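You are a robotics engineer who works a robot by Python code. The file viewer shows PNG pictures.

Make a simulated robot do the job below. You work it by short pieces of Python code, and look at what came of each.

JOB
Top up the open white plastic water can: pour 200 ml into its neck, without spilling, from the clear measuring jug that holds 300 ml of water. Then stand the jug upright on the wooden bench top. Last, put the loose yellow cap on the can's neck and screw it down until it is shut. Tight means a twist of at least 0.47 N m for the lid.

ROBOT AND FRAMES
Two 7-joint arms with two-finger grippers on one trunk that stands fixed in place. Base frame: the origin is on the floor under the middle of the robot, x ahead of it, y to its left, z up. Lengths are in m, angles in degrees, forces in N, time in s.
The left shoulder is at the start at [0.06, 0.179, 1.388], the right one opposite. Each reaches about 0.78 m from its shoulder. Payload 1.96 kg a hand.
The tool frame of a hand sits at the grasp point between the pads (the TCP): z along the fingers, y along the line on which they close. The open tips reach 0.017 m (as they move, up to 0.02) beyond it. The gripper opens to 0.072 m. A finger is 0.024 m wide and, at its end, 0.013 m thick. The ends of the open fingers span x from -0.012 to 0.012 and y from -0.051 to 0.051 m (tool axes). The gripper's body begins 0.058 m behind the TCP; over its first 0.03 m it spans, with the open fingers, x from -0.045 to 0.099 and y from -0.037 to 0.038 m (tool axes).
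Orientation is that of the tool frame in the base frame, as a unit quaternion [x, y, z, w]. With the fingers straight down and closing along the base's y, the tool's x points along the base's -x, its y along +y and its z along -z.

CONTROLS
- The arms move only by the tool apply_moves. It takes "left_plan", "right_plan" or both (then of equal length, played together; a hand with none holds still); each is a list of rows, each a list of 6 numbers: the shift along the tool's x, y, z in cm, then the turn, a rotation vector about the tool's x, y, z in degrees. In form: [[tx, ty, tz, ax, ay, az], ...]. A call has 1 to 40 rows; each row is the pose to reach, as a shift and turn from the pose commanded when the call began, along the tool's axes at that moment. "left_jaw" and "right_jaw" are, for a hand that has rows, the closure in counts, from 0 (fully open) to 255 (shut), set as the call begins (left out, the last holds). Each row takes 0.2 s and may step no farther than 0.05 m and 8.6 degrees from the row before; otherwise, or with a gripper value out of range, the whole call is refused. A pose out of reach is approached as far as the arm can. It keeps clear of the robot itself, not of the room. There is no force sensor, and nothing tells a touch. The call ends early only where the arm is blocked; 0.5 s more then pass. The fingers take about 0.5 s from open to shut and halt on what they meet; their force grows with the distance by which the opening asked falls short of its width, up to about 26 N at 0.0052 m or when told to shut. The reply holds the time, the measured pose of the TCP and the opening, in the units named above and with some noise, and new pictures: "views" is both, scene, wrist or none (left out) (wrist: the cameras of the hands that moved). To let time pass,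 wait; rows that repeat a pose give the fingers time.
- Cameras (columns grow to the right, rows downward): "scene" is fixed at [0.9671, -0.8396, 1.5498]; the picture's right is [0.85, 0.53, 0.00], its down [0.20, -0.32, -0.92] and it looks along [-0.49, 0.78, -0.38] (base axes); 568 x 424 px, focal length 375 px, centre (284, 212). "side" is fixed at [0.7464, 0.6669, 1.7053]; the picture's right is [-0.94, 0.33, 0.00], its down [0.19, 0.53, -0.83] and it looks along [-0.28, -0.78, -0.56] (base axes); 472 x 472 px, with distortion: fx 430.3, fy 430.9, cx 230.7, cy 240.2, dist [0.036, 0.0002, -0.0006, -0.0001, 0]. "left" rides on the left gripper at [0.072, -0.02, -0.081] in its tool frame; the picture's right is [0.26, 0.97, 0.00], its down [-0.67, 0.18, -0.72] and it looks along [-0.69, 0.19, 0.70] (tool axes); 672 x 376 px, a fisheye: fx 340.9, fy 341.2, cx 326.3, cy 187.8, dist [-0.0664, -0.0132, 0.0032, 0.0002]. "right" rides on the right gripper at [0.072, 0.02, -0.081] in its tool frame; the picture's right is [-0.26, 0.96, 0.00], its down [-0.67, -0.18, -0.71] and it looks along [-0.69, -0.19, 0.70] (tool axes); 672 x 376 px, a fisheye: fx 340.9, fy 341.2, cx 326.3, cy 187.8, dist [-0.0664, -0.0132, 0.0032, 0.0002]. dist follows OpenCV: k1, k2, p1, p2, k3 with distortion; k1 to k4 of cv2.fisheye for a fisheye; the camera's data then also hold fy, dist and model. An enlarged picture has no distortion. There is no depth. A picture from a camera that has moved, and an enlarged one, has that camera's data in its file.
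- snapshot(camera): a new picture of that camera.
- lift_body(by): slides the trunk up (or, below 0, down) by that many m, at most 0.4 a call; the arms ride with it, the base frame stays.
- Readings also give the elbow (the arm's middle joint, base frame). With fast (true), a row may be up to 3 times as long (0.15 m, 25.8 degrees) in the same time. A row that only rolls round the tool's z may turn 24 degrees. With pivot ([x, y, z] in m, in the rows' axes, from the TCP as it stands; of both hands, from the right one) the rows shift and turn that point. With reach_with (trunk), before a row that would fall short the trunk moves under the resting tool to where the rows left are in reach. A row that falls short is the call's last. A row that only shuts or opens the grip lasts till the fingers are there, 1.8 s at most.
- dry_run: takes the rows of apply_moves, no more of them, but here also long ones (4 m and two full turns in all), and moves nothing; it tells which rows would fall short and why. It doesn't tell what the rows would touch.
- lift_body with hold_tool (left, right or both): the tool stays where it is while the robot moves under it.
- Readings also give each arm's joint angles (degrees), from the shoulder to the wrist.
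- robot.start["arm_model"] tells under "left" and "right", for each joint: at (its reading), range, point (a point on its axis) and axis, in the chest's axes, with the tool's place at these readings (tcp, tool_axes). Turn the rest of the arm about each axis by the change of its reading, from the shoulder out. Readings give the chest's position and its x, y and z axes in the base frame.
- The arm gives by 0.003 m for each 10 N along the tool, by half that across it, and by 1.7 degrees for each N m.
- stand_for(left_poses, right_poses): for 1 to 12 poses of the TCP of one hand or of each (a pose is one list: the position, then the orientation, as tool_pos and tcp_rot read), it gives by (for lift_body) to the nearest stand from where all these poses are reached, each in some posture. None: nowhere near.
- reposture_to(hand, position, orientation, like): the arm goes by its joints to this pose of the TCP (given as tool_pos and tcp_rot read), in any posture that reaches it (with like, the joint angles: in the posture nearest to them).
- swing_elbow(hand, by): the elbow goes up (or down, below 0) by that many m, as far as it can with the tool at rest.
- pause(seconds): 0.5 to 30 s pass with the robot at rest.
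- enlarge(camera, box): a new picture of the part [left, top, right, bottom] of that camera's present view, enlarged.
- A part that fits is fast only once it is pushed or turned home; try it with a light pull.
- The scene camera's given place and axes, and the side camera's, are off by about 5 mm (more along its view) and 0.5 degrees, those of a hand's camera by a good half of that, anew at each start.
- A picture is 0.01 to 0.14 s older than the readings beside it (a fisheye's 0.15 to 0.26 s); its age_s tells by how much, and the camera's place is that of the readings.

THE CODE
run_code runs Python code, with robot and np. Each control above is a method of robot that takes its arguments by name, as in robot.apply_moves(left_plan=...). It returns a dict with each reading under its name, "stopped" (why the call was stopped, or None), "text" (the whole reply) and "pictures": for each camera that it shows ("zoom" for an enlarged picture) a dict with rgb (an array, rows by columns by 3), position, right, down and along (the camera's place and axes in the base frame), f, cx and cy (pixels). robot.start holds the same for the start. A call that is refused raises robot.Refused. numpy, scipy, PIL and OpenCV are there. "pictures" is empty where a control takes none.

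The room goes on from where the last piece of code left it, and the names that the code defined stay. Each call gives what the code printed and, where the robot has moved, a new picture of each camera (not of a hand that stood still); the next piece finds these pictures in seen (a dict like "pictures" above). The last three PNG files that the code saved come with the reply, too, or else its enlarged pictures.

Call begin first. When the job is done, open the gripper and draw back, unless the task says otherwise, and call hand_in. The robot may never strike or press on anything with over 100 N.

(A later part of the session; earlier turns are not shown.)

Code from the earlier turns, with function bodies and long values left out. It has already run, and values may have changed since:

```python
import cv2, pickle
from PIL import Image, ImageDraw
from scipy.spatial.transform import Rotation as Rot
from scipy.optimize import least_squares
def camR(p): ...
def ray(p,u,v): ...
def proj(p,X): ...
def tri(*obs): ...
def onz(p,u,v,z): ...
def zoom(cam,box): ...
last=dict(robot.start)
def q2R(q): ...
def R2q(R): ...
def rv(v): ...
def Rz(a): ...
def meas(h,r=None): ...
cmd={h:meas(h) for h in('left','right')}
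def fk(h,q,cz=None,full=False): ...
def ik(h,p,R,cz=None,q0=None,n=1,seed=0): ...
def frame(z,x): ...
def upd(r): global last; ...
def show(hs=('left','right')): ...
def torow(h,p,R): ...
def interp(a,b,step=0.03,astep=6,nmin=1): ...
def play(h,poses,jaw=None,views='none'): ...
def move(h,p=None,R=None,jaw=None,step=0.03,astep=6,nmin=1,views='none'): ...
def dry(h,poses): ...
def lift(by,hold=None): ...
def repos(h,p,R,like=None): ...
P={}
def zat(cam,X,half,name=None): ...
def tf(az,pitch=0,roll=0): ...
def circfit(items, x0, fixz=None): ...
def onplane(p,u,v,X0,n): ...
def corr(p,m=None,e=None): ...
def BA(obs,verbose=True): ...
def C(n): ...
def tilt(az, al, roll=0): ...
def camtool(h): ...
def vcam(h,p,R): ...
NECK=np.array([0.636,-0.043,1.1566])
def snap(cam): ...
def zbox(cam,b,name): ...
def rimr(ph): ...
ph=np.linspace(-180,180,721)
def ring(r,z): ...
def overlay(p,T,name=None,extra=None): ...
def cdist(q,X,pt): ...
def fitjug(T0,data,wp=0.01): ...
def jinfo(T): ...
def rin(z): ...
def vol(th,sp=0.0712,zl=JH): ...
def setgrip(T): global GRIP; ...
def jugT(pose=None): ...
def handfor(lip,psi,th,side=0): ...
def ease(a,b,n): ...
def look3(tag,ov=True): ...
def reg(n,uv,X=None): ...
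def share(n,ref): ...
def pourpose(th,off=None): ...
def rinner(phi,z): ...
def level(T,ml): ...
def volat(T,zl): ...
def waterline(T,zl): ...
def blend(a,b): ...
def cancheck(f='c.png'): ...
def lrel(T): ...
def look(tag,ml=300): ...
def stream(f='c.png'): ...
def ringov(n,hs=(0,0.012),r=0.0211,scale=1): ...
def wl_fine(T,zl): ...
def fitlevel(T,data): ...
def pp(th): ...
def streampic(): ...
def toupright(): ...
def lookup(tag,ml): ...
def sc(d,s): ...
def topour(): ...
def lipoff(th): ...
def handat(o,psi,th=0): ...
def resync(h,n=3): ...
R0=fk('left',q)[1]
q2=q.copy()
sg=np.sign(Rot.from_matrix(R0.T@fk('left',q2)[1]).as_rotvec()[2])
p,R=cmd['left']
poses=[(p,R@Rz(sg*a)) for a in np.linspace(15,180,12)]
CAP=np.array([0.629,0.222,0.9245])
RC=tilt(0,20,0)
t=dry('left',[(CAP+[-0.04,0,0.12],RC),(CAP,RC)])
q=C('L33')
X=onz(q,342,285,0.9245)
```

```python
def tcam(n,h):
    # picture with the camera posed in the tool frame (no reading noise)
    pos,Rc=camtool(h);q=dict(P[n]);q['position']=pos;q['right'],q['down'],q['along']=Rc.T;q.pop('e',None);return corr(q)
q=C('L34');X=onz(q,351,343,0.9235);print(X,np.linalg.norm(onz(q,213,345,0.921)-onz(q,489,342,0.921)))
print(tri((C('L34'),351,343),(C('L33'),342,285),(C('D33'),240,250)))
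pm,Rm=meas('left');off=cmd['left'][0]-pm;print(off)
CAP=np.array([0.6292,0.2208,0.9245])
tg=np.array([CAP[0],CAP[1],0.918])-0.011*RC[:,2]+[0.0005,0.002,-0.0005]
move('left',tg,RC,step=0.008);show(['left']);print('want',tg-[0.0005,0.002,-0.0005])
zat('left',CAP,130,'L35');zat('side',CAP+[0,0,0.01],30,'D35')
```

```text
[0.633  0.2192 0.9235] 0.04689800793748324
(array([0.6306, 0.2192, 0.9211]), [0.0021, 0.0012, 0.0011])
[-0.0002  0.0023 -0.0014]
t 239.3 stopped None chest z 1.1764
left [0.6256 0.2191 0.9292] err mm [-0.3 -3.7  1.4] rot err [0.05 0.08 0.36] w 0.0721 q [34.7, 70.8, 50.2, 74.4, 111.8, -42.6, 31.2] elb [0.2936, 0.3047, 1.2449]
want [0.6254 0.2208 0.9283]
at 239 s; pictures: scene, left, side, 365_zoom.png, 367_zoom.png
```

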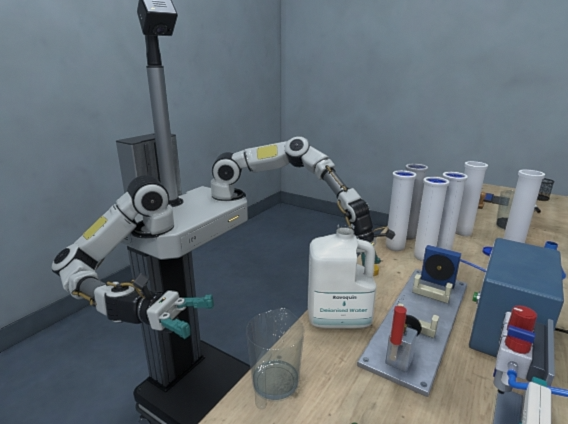

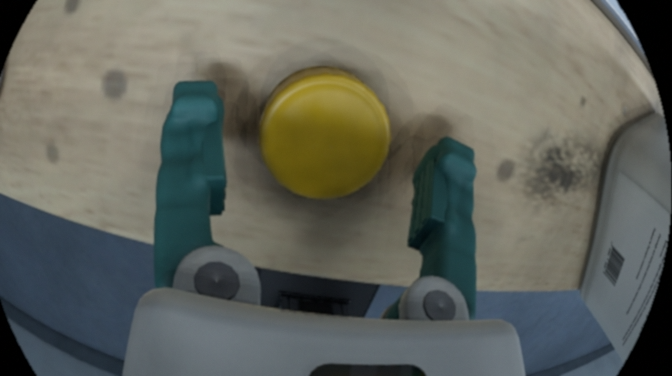

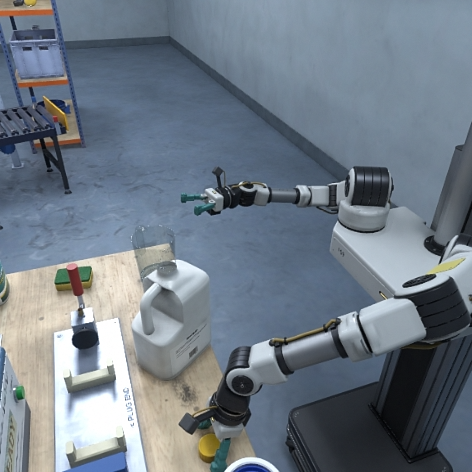

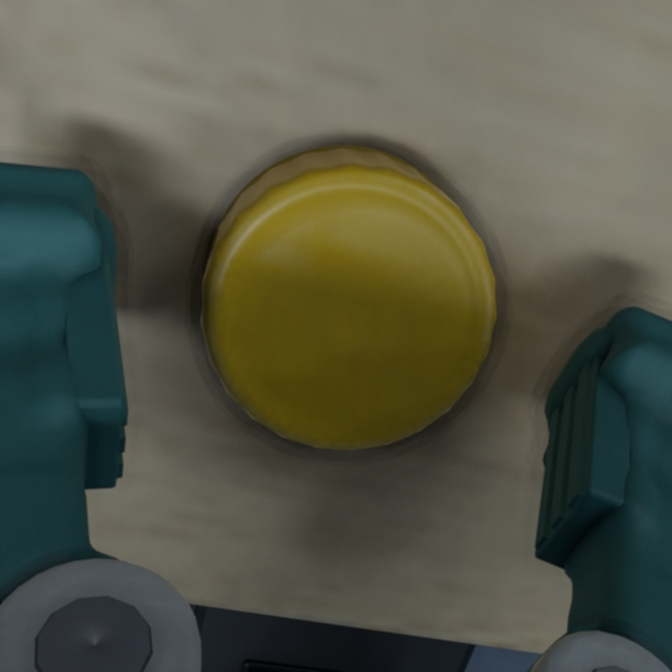

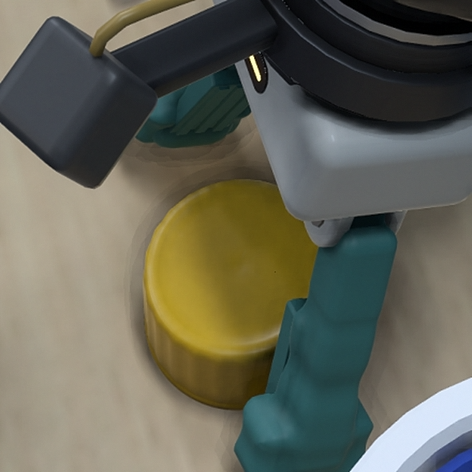

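```python
q=tcam('L35','left');pm,Rm=meas('left');up=Rm.T@[0,0,1]
pts=[(202,310),(496,312),(350,449),(350,167),(245,412),(455,412),(440,200)]
def fitcap(q,pts,up,r=0.0234,x0=(0,0,0.008)):
    e1=np.cross(up,[0,1,0]);e1/=np.linalg.norm(e1);e2=np.cross(up,e1);a=np.radians(ph)
    ringv=r*(np.outer(np.cos(a),e1)+np.outer(np.sin(a),e2))
    o=least_squares(lambda x:[cdist(q,x/1000+ringv,p) for p in pts],np.array(x0)*1000+0.1,diff_step=1e-2);return o.x/1000,o.fun.round(1)
c,e=fitcap(q,pts,up);print(c,e,pm+Rm@c)
im=np.ascontiguousarray(P['L35']['rgb']).copy()
for X in [(x,y,z) for x in(-0.012,0,0.012) for y in(-0.036,0,0.036) for z in (0.011,)]+[(0.012,y,0.017) for y in(-0.051,-0.038,0.038,0.051)]:
    u,v=proj(q,X)[0];cv2.circle(im,(int(u),int(v)),3,(255,0,0),-1)
Image.fromarray(im).save('a.png')
# pivots of the fingers in both hand cameras
zl=zoom('left',[170,230,480,376]);zl['cam']='left';P['Lp']=zl
zr=zoom('right',[170,230,500,376]);zr['cam']='right';P['Rp']=zr
Image.fromarray(zl['rgb']).save('b.png');Image.fromarray(zr['rgb']).save('c.png')
```

```text
[0.     0.0011 0.0117] [-0.7  0.4  2.9 -2.   0.6 -4.2  2.9] [0.6296 0.218  0.9182]
at 239 s; pictures: a.png, b.png, c.png
```

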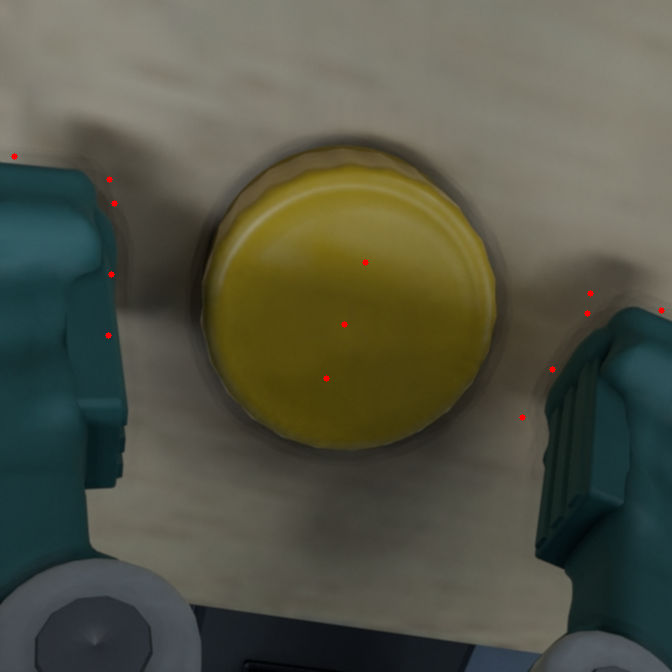

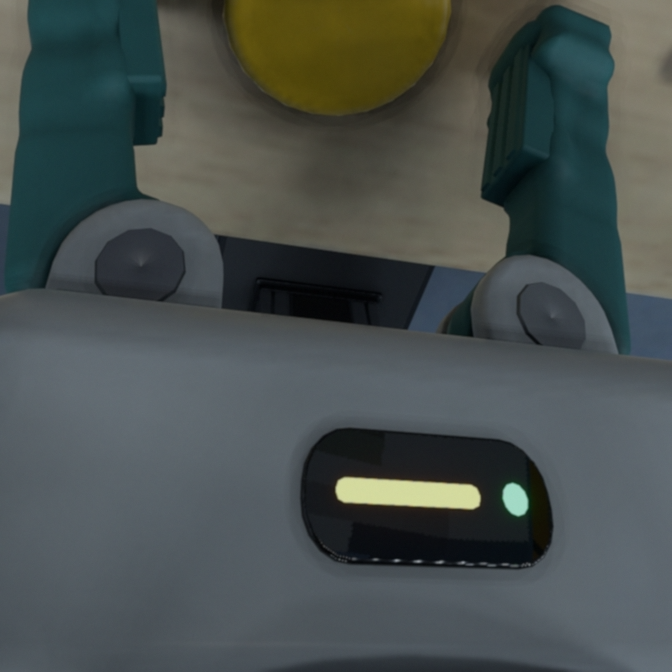

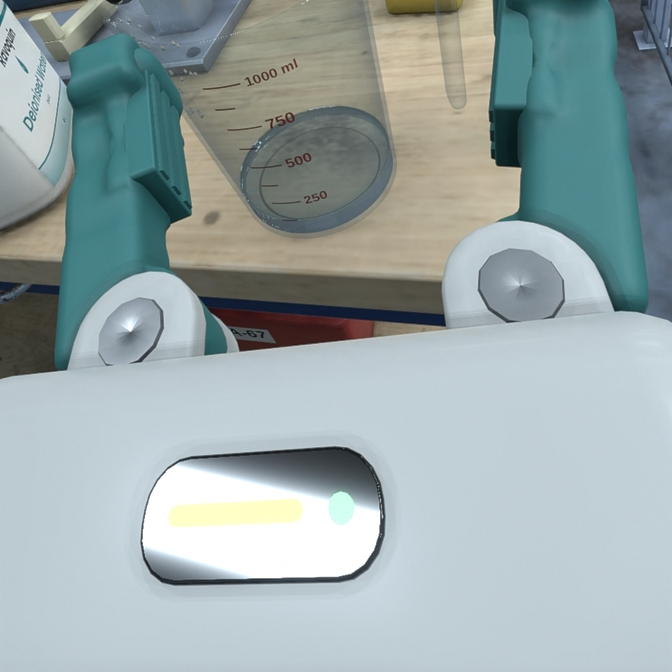

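```python
ql=tcam('Lp','left');qr=tcam('Rp','right')
for a,b in (((142,263),(130,330)),((553,315),(521,285)),((515,498),(341,508))): print(tri((ql,*a),(qr,*b)))
def onx(q,u,v,x):
    o,d=ray(q,u,v);return o+d*(x-o[0])/d[0]
for x in (0.011,0.013):print(onx(ql,142,263,x),onx(ql,553,315,x),onx(qr,130,330,x),onx(qr,521,285,x))
move('left',cmd['left'][0]+[0,0.0,-0.0005],jaw=80,nmin=3)
move('left',jaw=255,nmin=5);show(['left'])
zat('left',CAP,130,'L36');zat('side',CAP+[0,0,0.01],30,'D36')
```

```text
(array([ 0.0134, -0.0237, -0.0532]), [0.0002, 0.0002])
(array([ 0.0114,  0.0251, -0.0524]), [0.0001, 0.0001])
(array([ 0.0271,  0.0066, -0.0743]), [0.0, 0.0])
[ 0.011  -0.0239 -0.0522] [ 0.011   0.0254 -0.0524] [ 0.011  -0.0254 -0.0518] [ 0.011   0.0252 -0.0521]
[ 0.013  -0.0237 -0.0532] [ 0.013   0.024  -0.0534] [ 0.013  -0.024  -0.0528] [ 0.013   0.0249 -0.053 ]
t 242.2 stopped None chest z 1.1764
left [0.6263 0.2205 0.9276] err mm [ 0.4 -2.3  0.3] rot err [-0.04  0.3   0.23] w 0.0476 q [34.7, 70.9, 50.2, 74.3, 111.8, -42.7, 31.2] elb [0.2936, 0.3047, 1.2449]
at 242 s; pictures: scene, left, side, 374_zoom.png, 376_zoom.png
```

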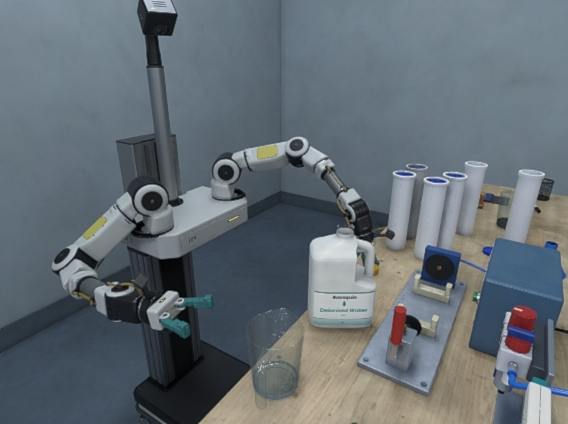

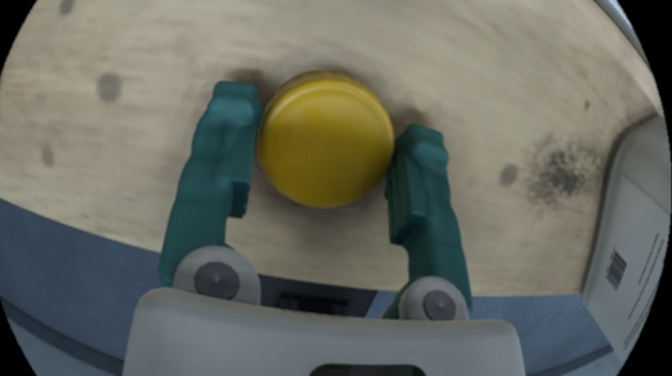

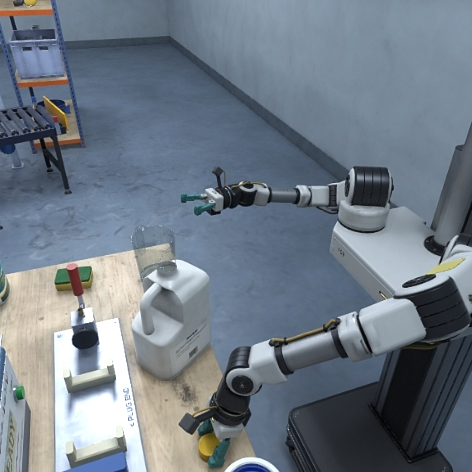

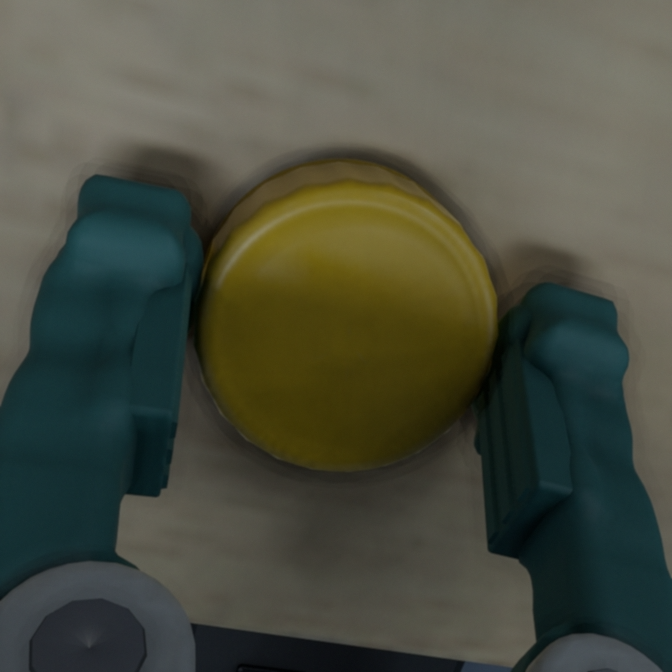

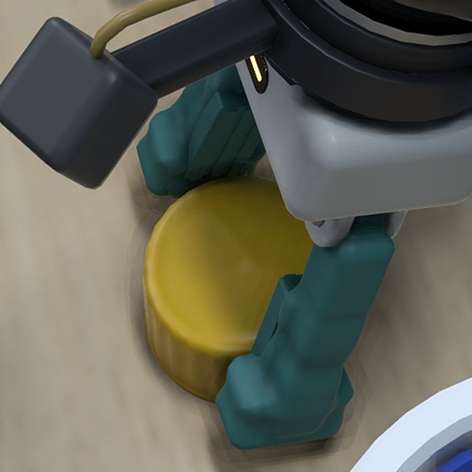

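```python
CB=[240,55,410,225]
zbox('left',CB,'C0')
move('left',cmd['left'][0]+[0,0,0.02],step=0.005);move('left',cmd['left'][0]+[-0.01,0,0.10],step=0.025);show(['left'])
zbox('left',CB,'C1');Image.fromarray(np.hstack([P['C0']['rgb'],P['C1']['rgb']])).save('a.png')
print(last['right_joint angles'])
tp=np.array([0.50,-0.20,1.15])
for az,pit in ((35,0),(35,10),(45,5),(30,15)):
    v=vcam('right',tp,tf(az,pit));print(az,pit,proj(v,NECK+[0,0,0.015]),v['position'],dry('right',[(np.array([0.47,-0.33,1.15]),tf(20,5)),(tp,tf(az,pit))]))
```

```text
t 245.2 stopped None chest z 1.1764
left [0.6163 0.2198 1.0486] err mm [ 0.4 -3.   1.3] rot err [-0.04  0.3   0.23] w 0.0476 q [41.0, 58.2, 59.8, 78.8, 119.9, -53.5, 27.0] elb [0.2591, 0.3162, 1.3018]
[116.3, 124.0, 86.9, 111.8, 139.6, -18.7, -78.4]
35 0 [[260.9609   3.2625]] [ 0.4451 -0.2628  1.222 ] every row is in reach
35 10 [[274.2648  37.3611]] [ 0.4359 -0.2693  1.2068] every row is in reach
45 5 [[308.1521   7.3996]] [ 0.4526 -0.2756  1.2147] every row is in reach
30 15 [[260.9614  61.1856]] [ 0.4261 -0.2658  1.1986] every row is in reach
at 245 s; pictures: scene, left, side, a.png
```

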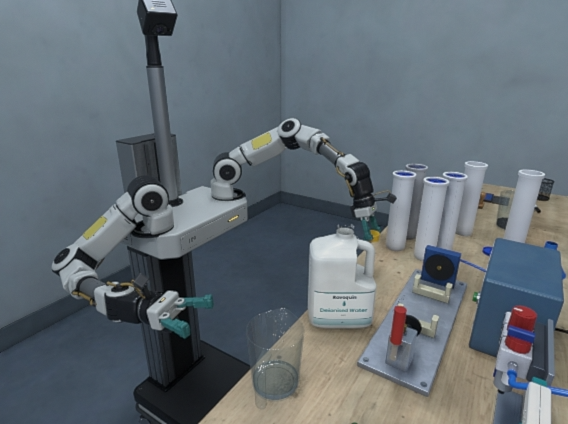

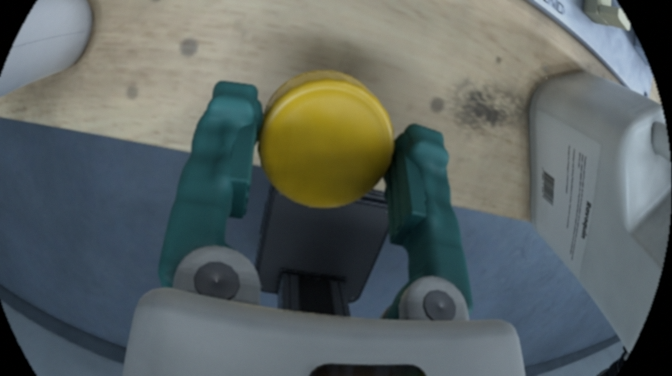

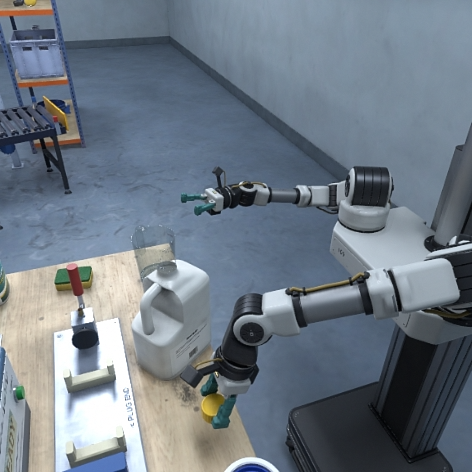

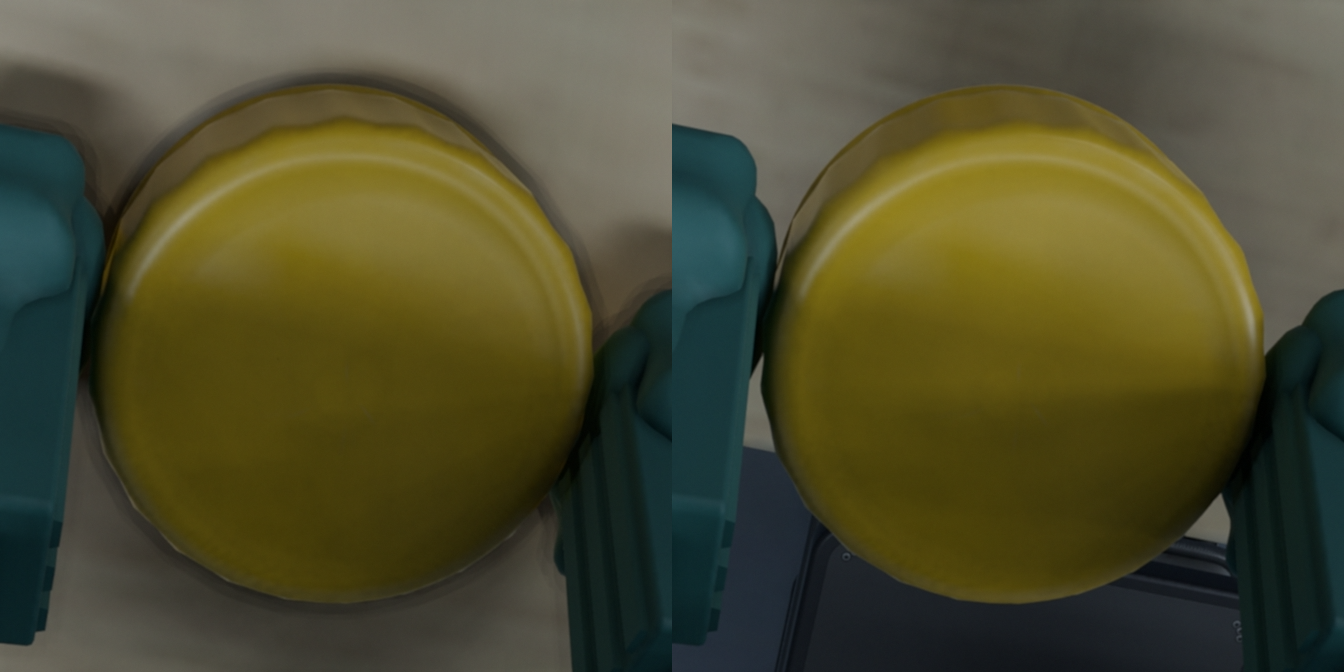

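```python
lift(0.125);show()
w=[(np.array([0.47,-0.33,1.2]),tf(20,8)),(np.array([0.505,-0.20,1.17]),tf(42,16))]
t=dry('right',w);print(t)
if 'every row' in t:
    for x in w:move('right',*x)
q=tcam('C1','left');up=RC.T@[0,0,1]
CT,e=fitcap(q,[(90,375),(592,350),(345,603),(350,124),(160,530),(520,530),(500,190)],up);print(CT,e)
def capposeL(c,az): 
    R=tilt(az,20,0);return np.array(c)-R@CT,R
w=[(np.array([0.61,0.2,1.27]),RC),capposeL([NECK[0],NECK[1],1.25],15),capposeL([NECK[0],NECK[1],1.17],15),capposeL([NECK[0],NECK[1],1.17],-25),capposeL([NECK[0],NECK[1],1.17],-65)]
t=dry('left',w);print(t)
show()
```

```text
t 247.2 stopped None chest z 1.3016
left [0.617  0.2208 1.1727] err mm [ 1.1 -2.   0.2] rot err [-0.04  0.3   0.23] w 0.0476 q [40.9, 58.0, 59.4, 79.0, 120.2, -53.1, 27.0] elb [0.2627, 0.3094, 1.432]
right [ 0.4818 -0.4187  1.2017] err mm [-1.2 -1.9 -3.2] rot err [-0.08 -0.01 -0.08] w 0.0719 q [116.5, 124.2, 86.8, 111.8, 139.4, -18.8, -78.5] elb [-0.0071, -0.3925, 1.1482]
every row is in reach
[0.0001 0.0014 0.0078] [-1.7 -2.7  0.6 -5.3  3.9 -3.2  8.3]
every row is in reach
t 250.2 stopped None chest z 1.3034
left [0.6167 0.2214 1.173 ] err mm [ 0.8 -1.4  0.5] rot err [0.17 0.3  0.38] w 0.0476 q [41.0, 58.0, 59.4, 79.2, 120.1, -53.0, 27.1] elb [0.2605, 0.3127, 1.4326]
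right [ 0.5059 -0.2035  1.1658] err mm [ 0.9 -3.5 -4.2] rot err [-0.09  0.05 -0.42] w 0.0719 q [102.0, 137.6, 78.1, 111.1, 149.9, -31.3, -101.6] elb [0.056, -0.3597, 1.0994]
at 250 s; pictures: scene, right, left, side
```

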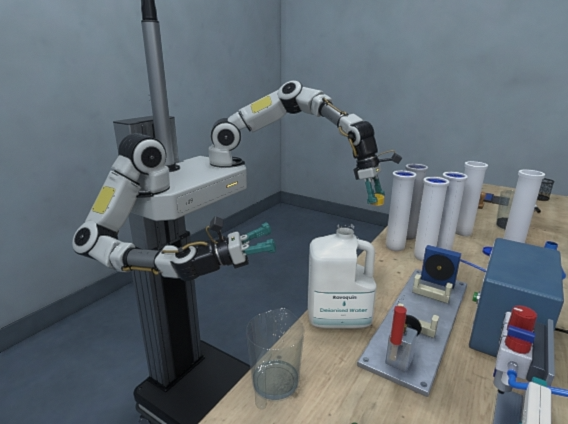

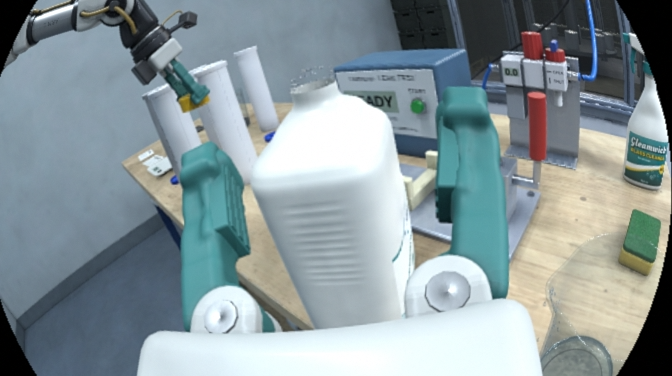

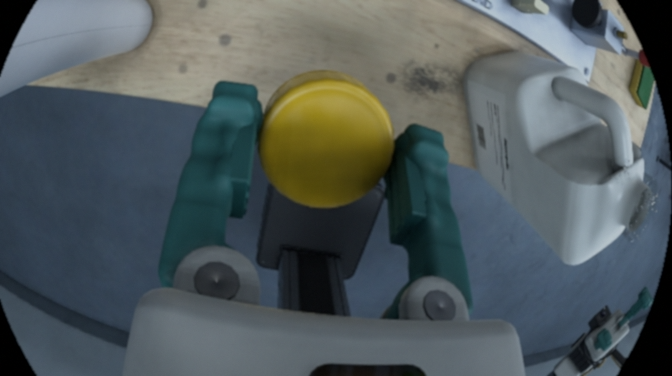

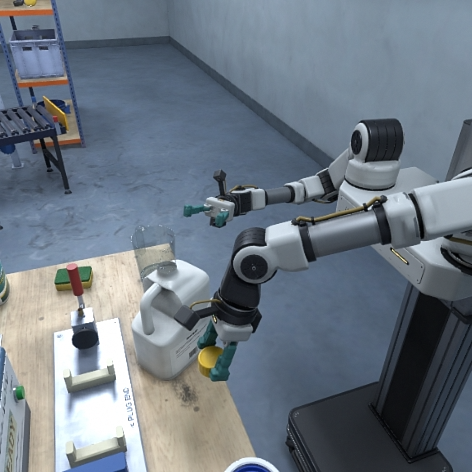

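```python
zat('right',NECK+[0,0,0.005],45,'R37')
move('left',*w[0]);move('left',*w[1],step=0.025)
move('left',*capposeL([NECK[0],NECK[1],1.205],15),step=0.01);show(['left'])
def look_cap(tag,s=1.5):
    c=NECK+[0,0,0.022]
    zat('right',c,55,'R'+tag);zat('scene',c,22,'S'+tag);zat('side',c,27,'D'+tag)
    for k,f in (('R','a.png'),('S','b.png'),('D','c.png')): Image.fromarray(ringov(k+tag,hs=(0,0.012,0.03),scale=1.5)).save(f)
look_cap('38')
```

```text
t 256.9 stopped None chest z 1.3024
left [ 0.6347 -0.0438  1.2122] err mm [ 1.7 -1.5 -0.1] rot err [-0.27  0.2   0.25] w 0.0476 q [-6.6, 66.4, 53.2, 42.7, 116.0, -74.1, 57.7] elb [0.3102, 0.1225, 1.394]
at 257 s; pictures: scene, left, side, a.png, b.png, c.png
```

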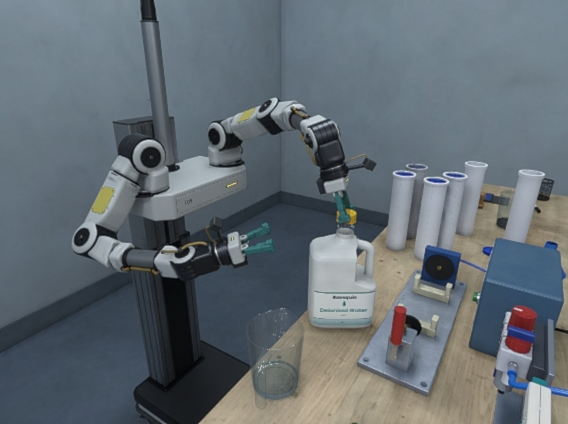

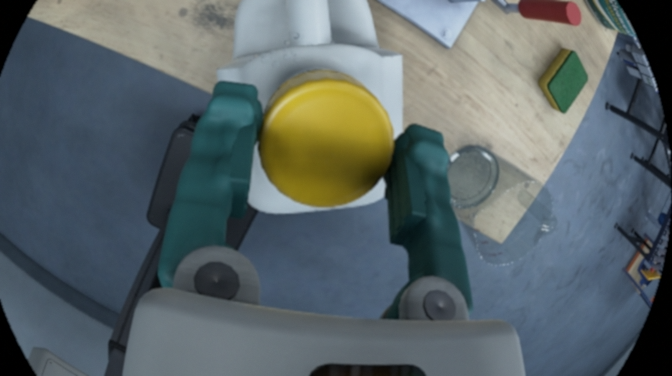

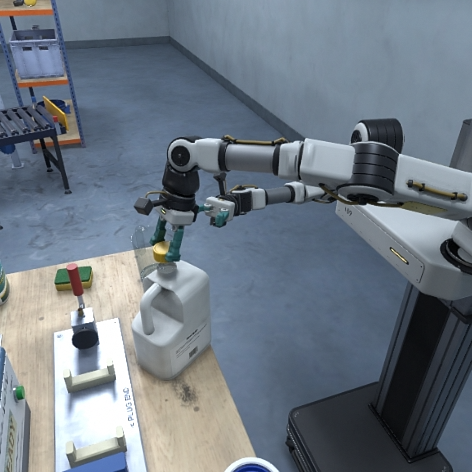

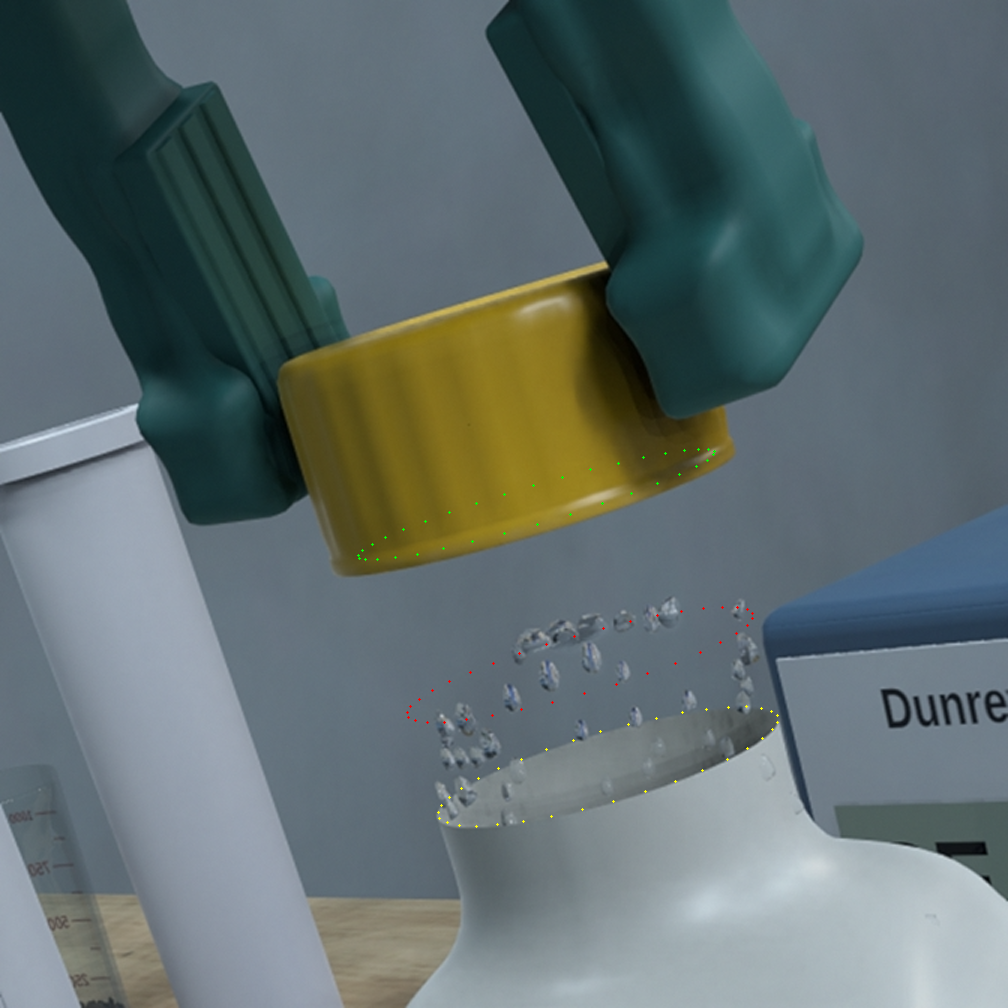

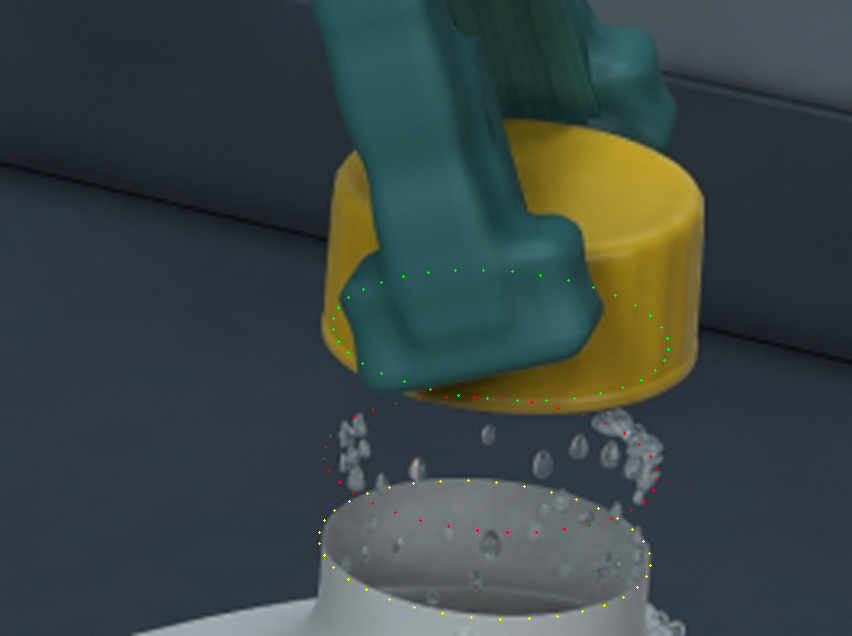

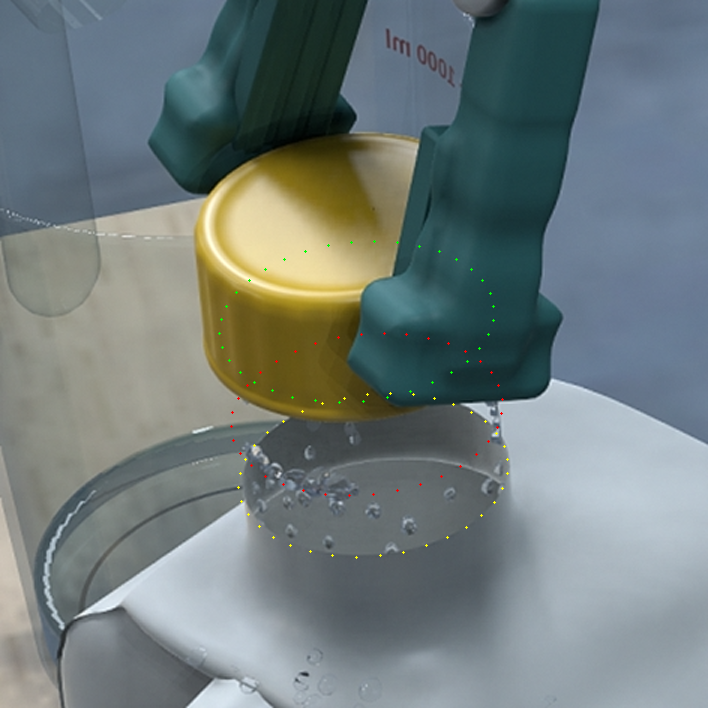

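```python
AX=np.array([NECK[0]-0.0008,NECK[1]-0.0007])
move('left',*capposeL([*AX,1.191],15),step=0.004);show(['left'])
def look_cap2(tag):
    c=NECK+[0,0,0.008]
    zat('right',c,55,'R'+tag);zat('scene',c,22,'S'+tag)
    a=ringov('R'+tag,hs=(0,),scale=1);b=ringov('S'+tag,hs=(0,),scale=1)
    return np.hstack([a[124:548],b])
i1=look_cap2('39')
move('left',*capposeL([*AX,1.183],15),step=0.002);show(['left']);i2=look_cap2('40')
move('left',*capposeL([*AX,1.177],15),step=0.002);show(['left']);i3=look_cap2('41')
Image.fromarray(np.vstack([i1,i2,i3])).save('a.png')
```

```text
t 258.1 stopped None chest z 1.3024
left [ 0.633  -0.0463  1.1991] err mm [ 0.8 -3.3  0.8] rot err [-0.21  0.1   0.03] w 0.0476 q [-6.2, 67.1, 52.7, 44.4, 115.4, -72.5, 59.0] elb [0.3113, 0.1236, 1.3876]
t 259.6 stopped None chest z 1.3024
left [ 0.6326 -0.0446  1.1903] err mm [ 0.4 -1.6  0. ] rot err [-0.23  0.09  0.14] w 0.0476 q [-5.8, 67.5, 52.5, 45.4, 115.2, -71.5, 59.7] elb [0.3147, 0.1261, 1.3867]
t 261.0 stopped None chest z 1.3024
left [ 0.6332 -0.0453  1.1858] err mm [ 1.  -2.3  1.5] rot err [-0.23  0.09  0.14] w 0.0476 q [-6.0, 68.2, 52.3, 45.0, 115.0, -71.1, 59.7] elb [0.3146, 0.1233, 1.3846]
at 262 s; pictures: scene, left, side, a.png
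```

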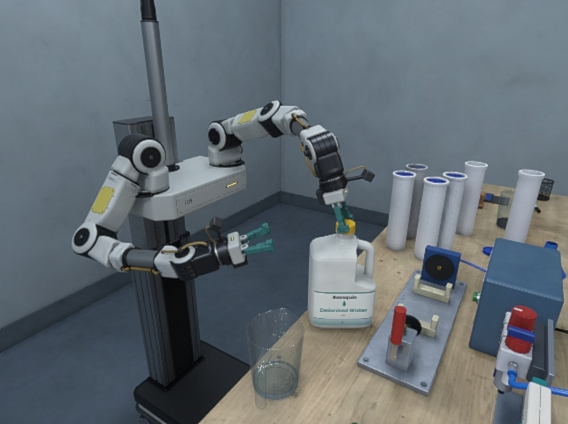

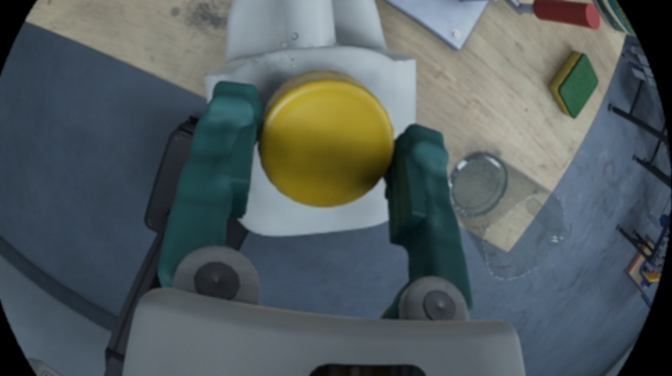

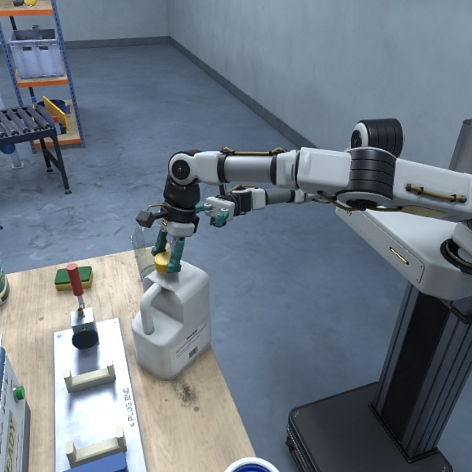

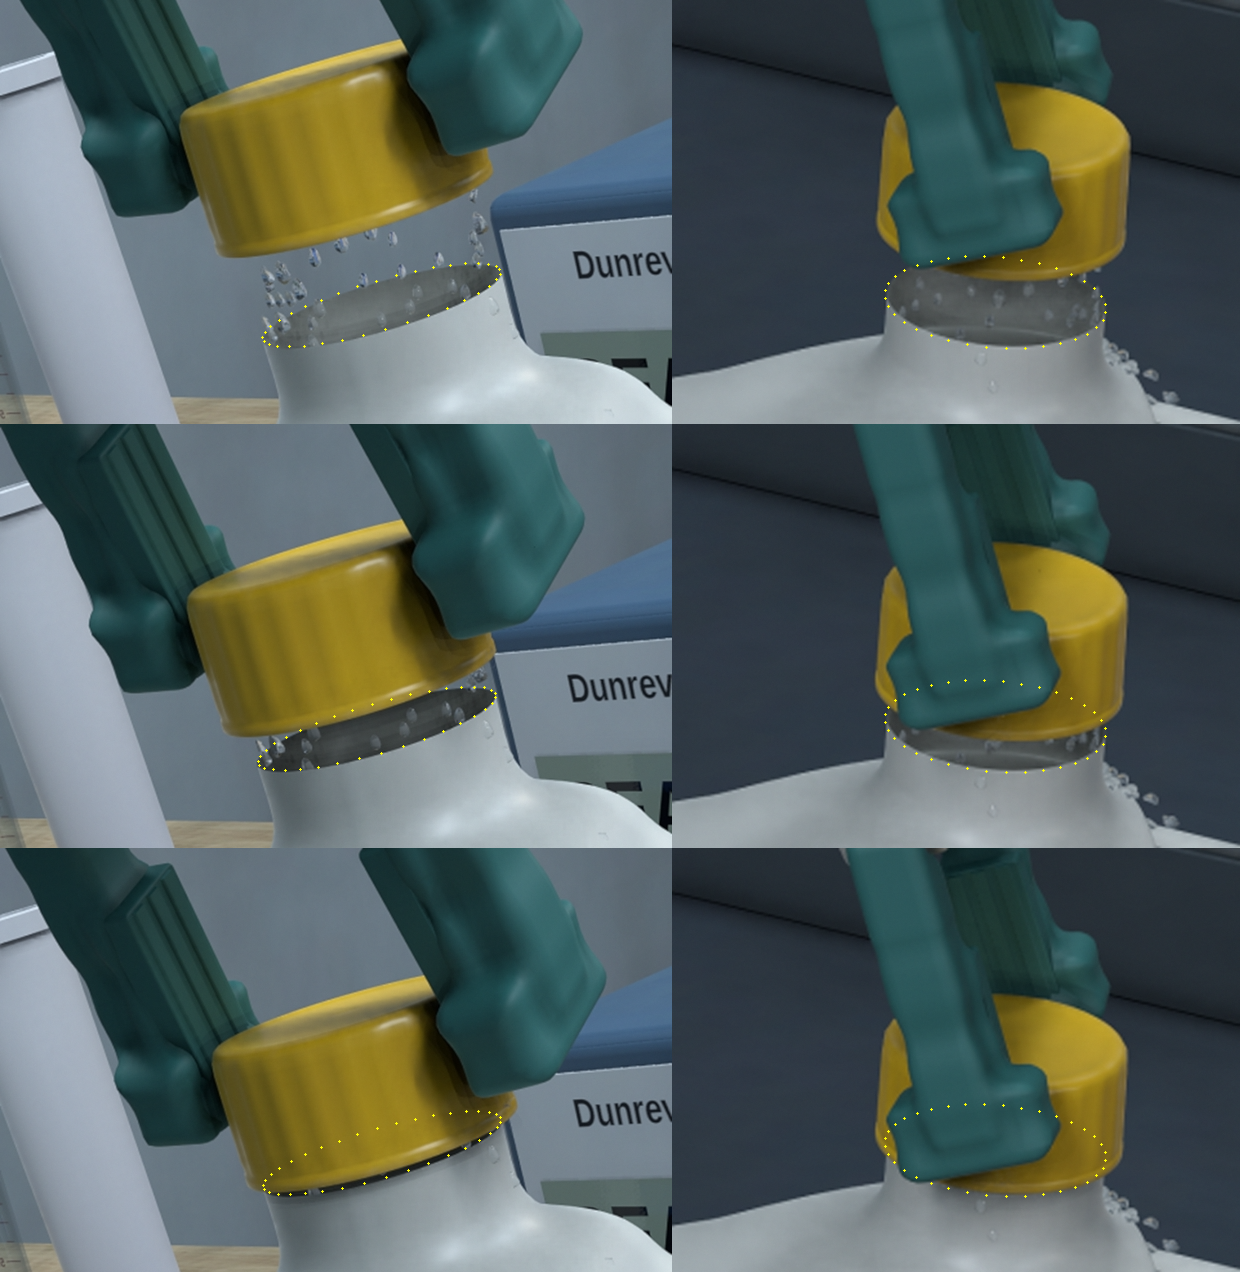

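```python
AX=AX+[-0.0009,-0.0005]
RBX=None
def capmeas(tag):
    # cap's silhouette in the fixed scene camera
    z=zoom('scene',SBX);z['cam']='scene';P['S'+tag]=z
    im=z['rgb'].astype(float);m=(im[...,0]-im[...,2]>45)&(im[...,1]-im[...,2]>30)
    ys,xs=np.nonzero(m);s=np.linalg.norm(NECK-z['position'])/z['f']*1000
    return z,dict(left=xs.min(),right=xs.max(),bottom=ys.max(),top=ys.min(),mmpx=round(s,3))
s=snap('scene');u,v=proj(s,NECK+[0,0,0.004])[0];SBX=[int(u-24),int(v-18),int(u+24),int(v+18)]
u,v=proj(snap('right'),NECK+[0,0,0.004])[0];RBX=[int(u-55),int(v-55),int(u+55),int(v+55)]
ims=[]
for k,zc in enumerate((1.177,1.175,1.173,1.171)):
    move('left',*capposeL([*AX,zc],15),nmin=3);show(['left'])
    z,d=capmeas('42_%d'%k);print(zc,d)
    ims.append(np.hstack([zoom('right',RBX)['rgb'][130:554],z['rgb']]))
Image.fromarray(np.vstack(ims[:2])).save('a.png');Image.fromarray(np.vstack(ims[2:])).save('b.png')
```

```text
t 262.7 stopped None chest z 1.3024
left [ 0.6329 -0.0446  1.1847] err mm [ 1.6 -1.1  0.4] rot err [-0.21  0.12  0.01] w 0.0476 q [-5.6, 67.8, 52.3, 46.2, 114.9, -70.7, 60.3] elb [0.3131, 0.1248, 1.3861]
1.177 {'left': np.int64(206), 'right': np.int64(435), 'bottom': np.int64(318), 'top': np.int64(138), 'mmpx': np.float64(0.214)}
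t 263.7 stopped None chest z 1.3024
left [ 0.6319 -0.0454  1.1817] err mm [ 0.6 -1.9 -0.6] rot err [-0.27  0.2   0.25] w 0.0476 q [-5.9, 68.1, 52.3, 45.8, 114.8, -70.7, 60.3] elb [0.3141, 0.1215, 1.3836]
1.175 {'left': np.int64(204), 'right': np.int64(433), 'bottom': np.int64(326), 'top': np.int64(145), 'mmpx': np.float64(0.214)}
t 264.7 stopped None chest z 1.3025
left [ 0.633  -0.0457  1.1803] err mm [ 1.7 -2.2  0. ] rot err [-0.12  0.11  0.16] w 0.0476 q [-5.9, 68.3, 52.2, 45.7, 114.8, -70.6, 60.2] elb [0.3142, 0.1255, 1.3795]
1.173 {'left': np.int64(207), 'right': np.int64(435), 'bottom': np.int64(335), 'top': np.int64(154), 'mmpx': np.float64(0.214)}
t 265.3 stopped None chest z 1.3025
left [ 0.6329 -0.0458  1.1803] err mm [ 1.6 -2.3  2. ] rot err [-0.1  -0.    0.16] w 0.0476 q [-5.9, 68.3, 52.2, 45.8, 114.7, -70.5, 60.3] elb [0.3142, 0.1255, 1.3795]
1.171 {'left': np.int64(207), 'right': np.int64(435), 'bottom': np.int64(335), 'top': np.int64(154), 'mmpx': np.float64(0.214)}
at 265 s; pictures: scene, left, side, a.png, b.png
```

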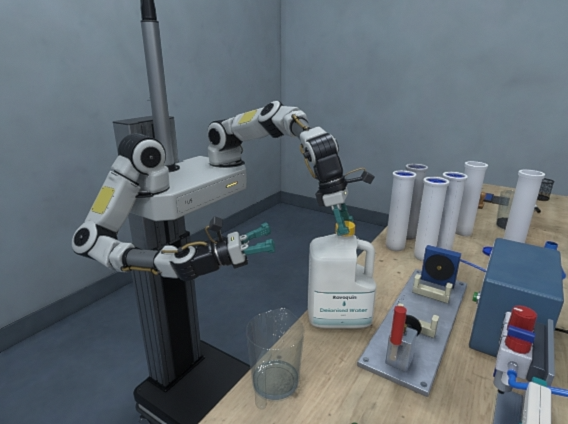

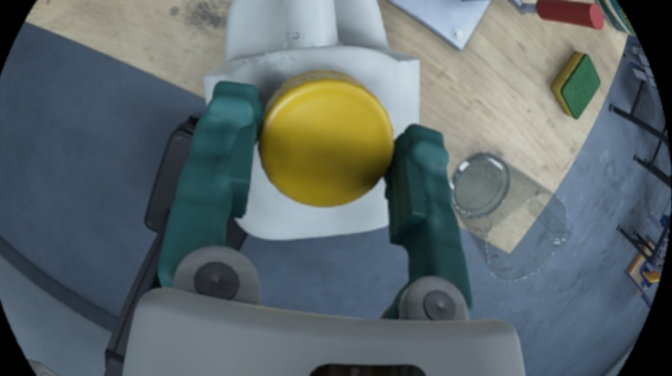

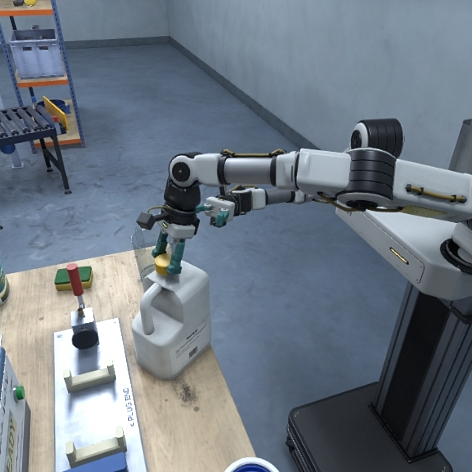

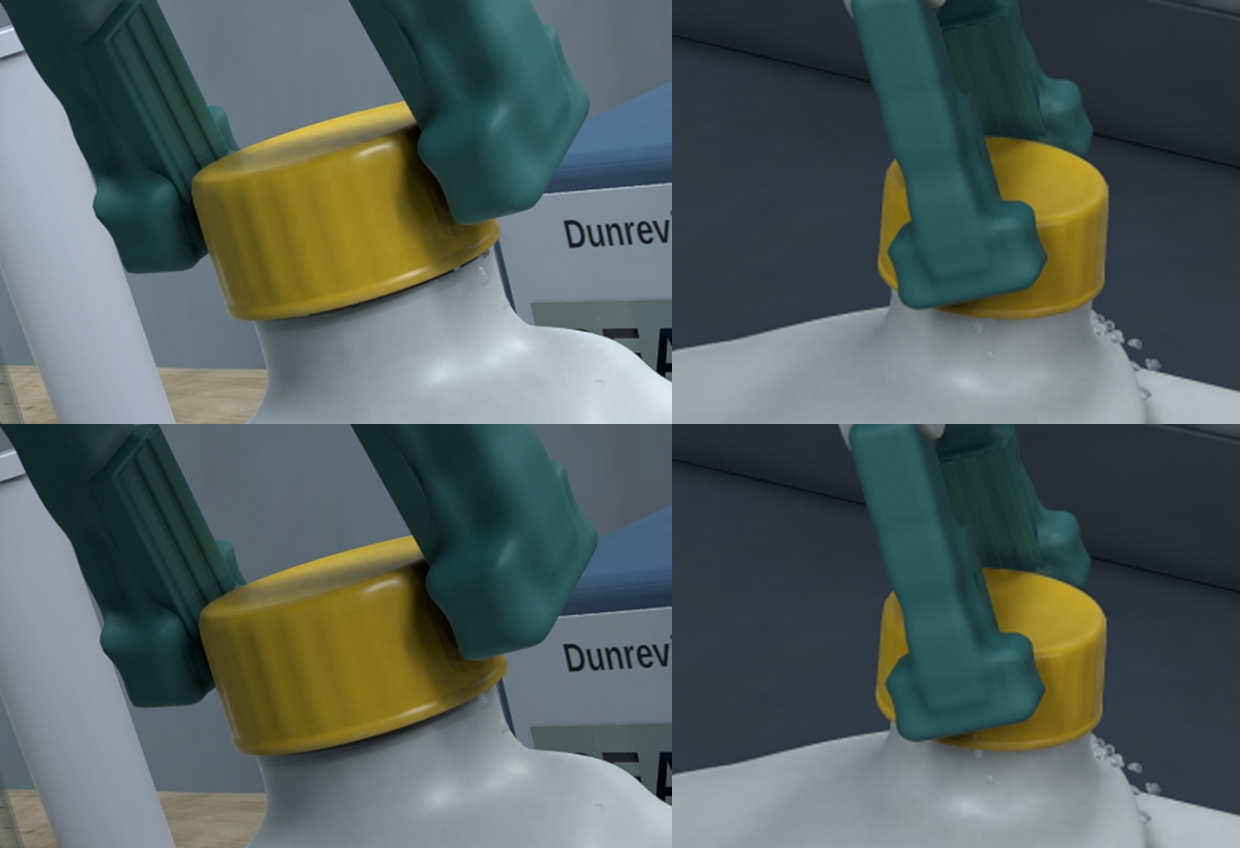

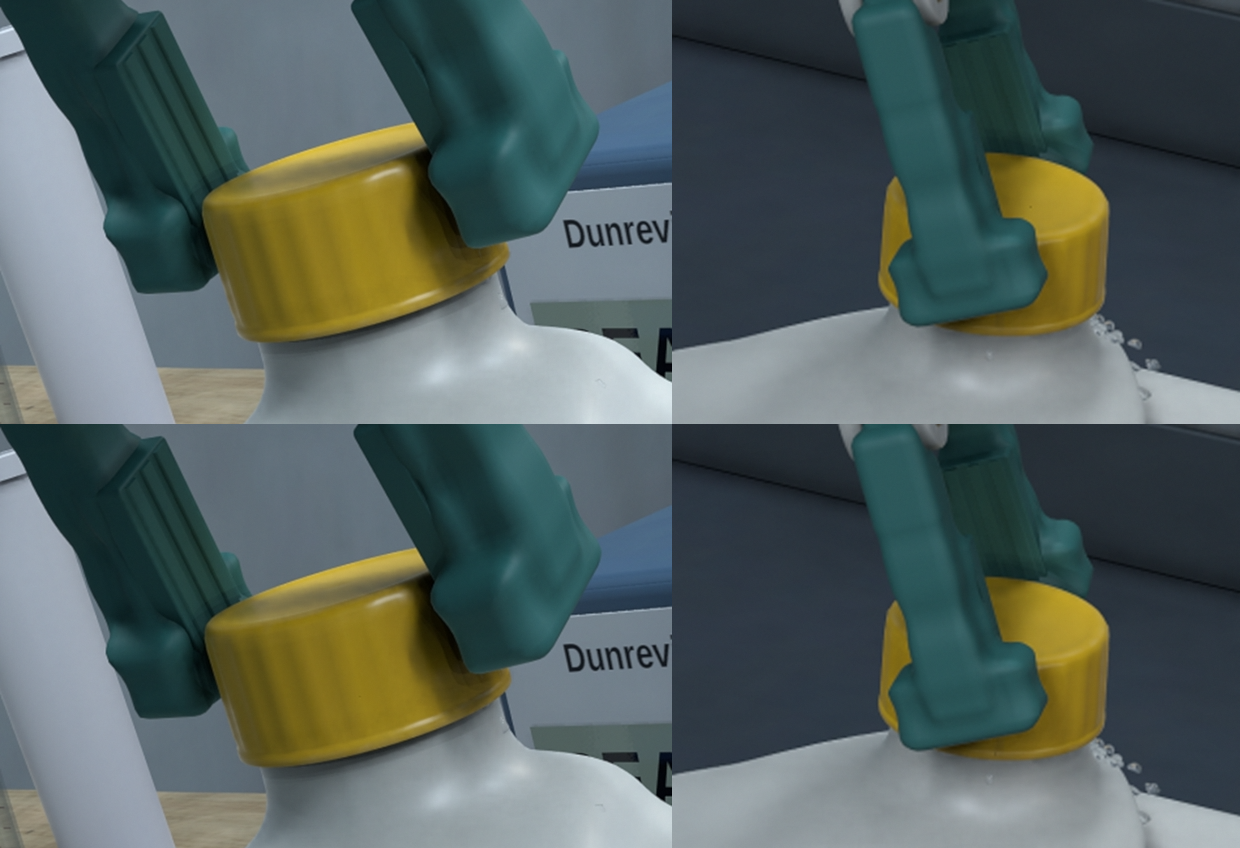

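```python
out=[]
for a0,a1,z0,z1 in ((15,-25,1.171,1.1708),(-25,-65,1.1708,1.1705)):
    play('left',[capposeL([*AX,z0+(z1-z0)*k],a0+(a1-a0)*k) for k in np.linspace(0.1,1,10)]);show(['left'])
    z,d=capmeas('43');print(d)
    out.append(np.hstack([zoom('right',RBX)['rgb'][130:554],z['rgb']]))
Image.fromarray(np.vstack(out)).save('a.png');cancheck('b.png')
```

```text
t 267.7 stopped None chest z 1.3015
left [ 0.6325 -0.0415  1.1788] err mm [0.1 0.3 0.7] rot err [-0.03 -0.15  0.38] w 0.0476 q [5.3, 68.9, 62.3, 54.9, 116.7, -62.3, 19.2] elb [0.319, 0.1732, 1.389]
{'left': np.int64(213), 'right': np.int64(436), 'bottom': np.int64(338), 'top': np.int64(155), 'mmpx': np.float64(0.214)}
t 270.1 stopped None chest z 1.3015
left [ 0.6346 -0.0409  1.179 ] err mm [0.2 0.2 1.2] rot err [ 0.07 -0.08  0.32] w 0.0476 q [4.6, 77.4, 72.9, 40.9, 121.6, -71.4, -32.5] elb [0.3279, 0.1666, 1.3503]
{'left': np.int64(207), 'right': np.int64(433), 'bottom': np.int64(340), 'top': np.int64(157), 'mmpx': np.float64(0.214)}
at 270 s; pictures: scene, left, side, a.png, b.png
```

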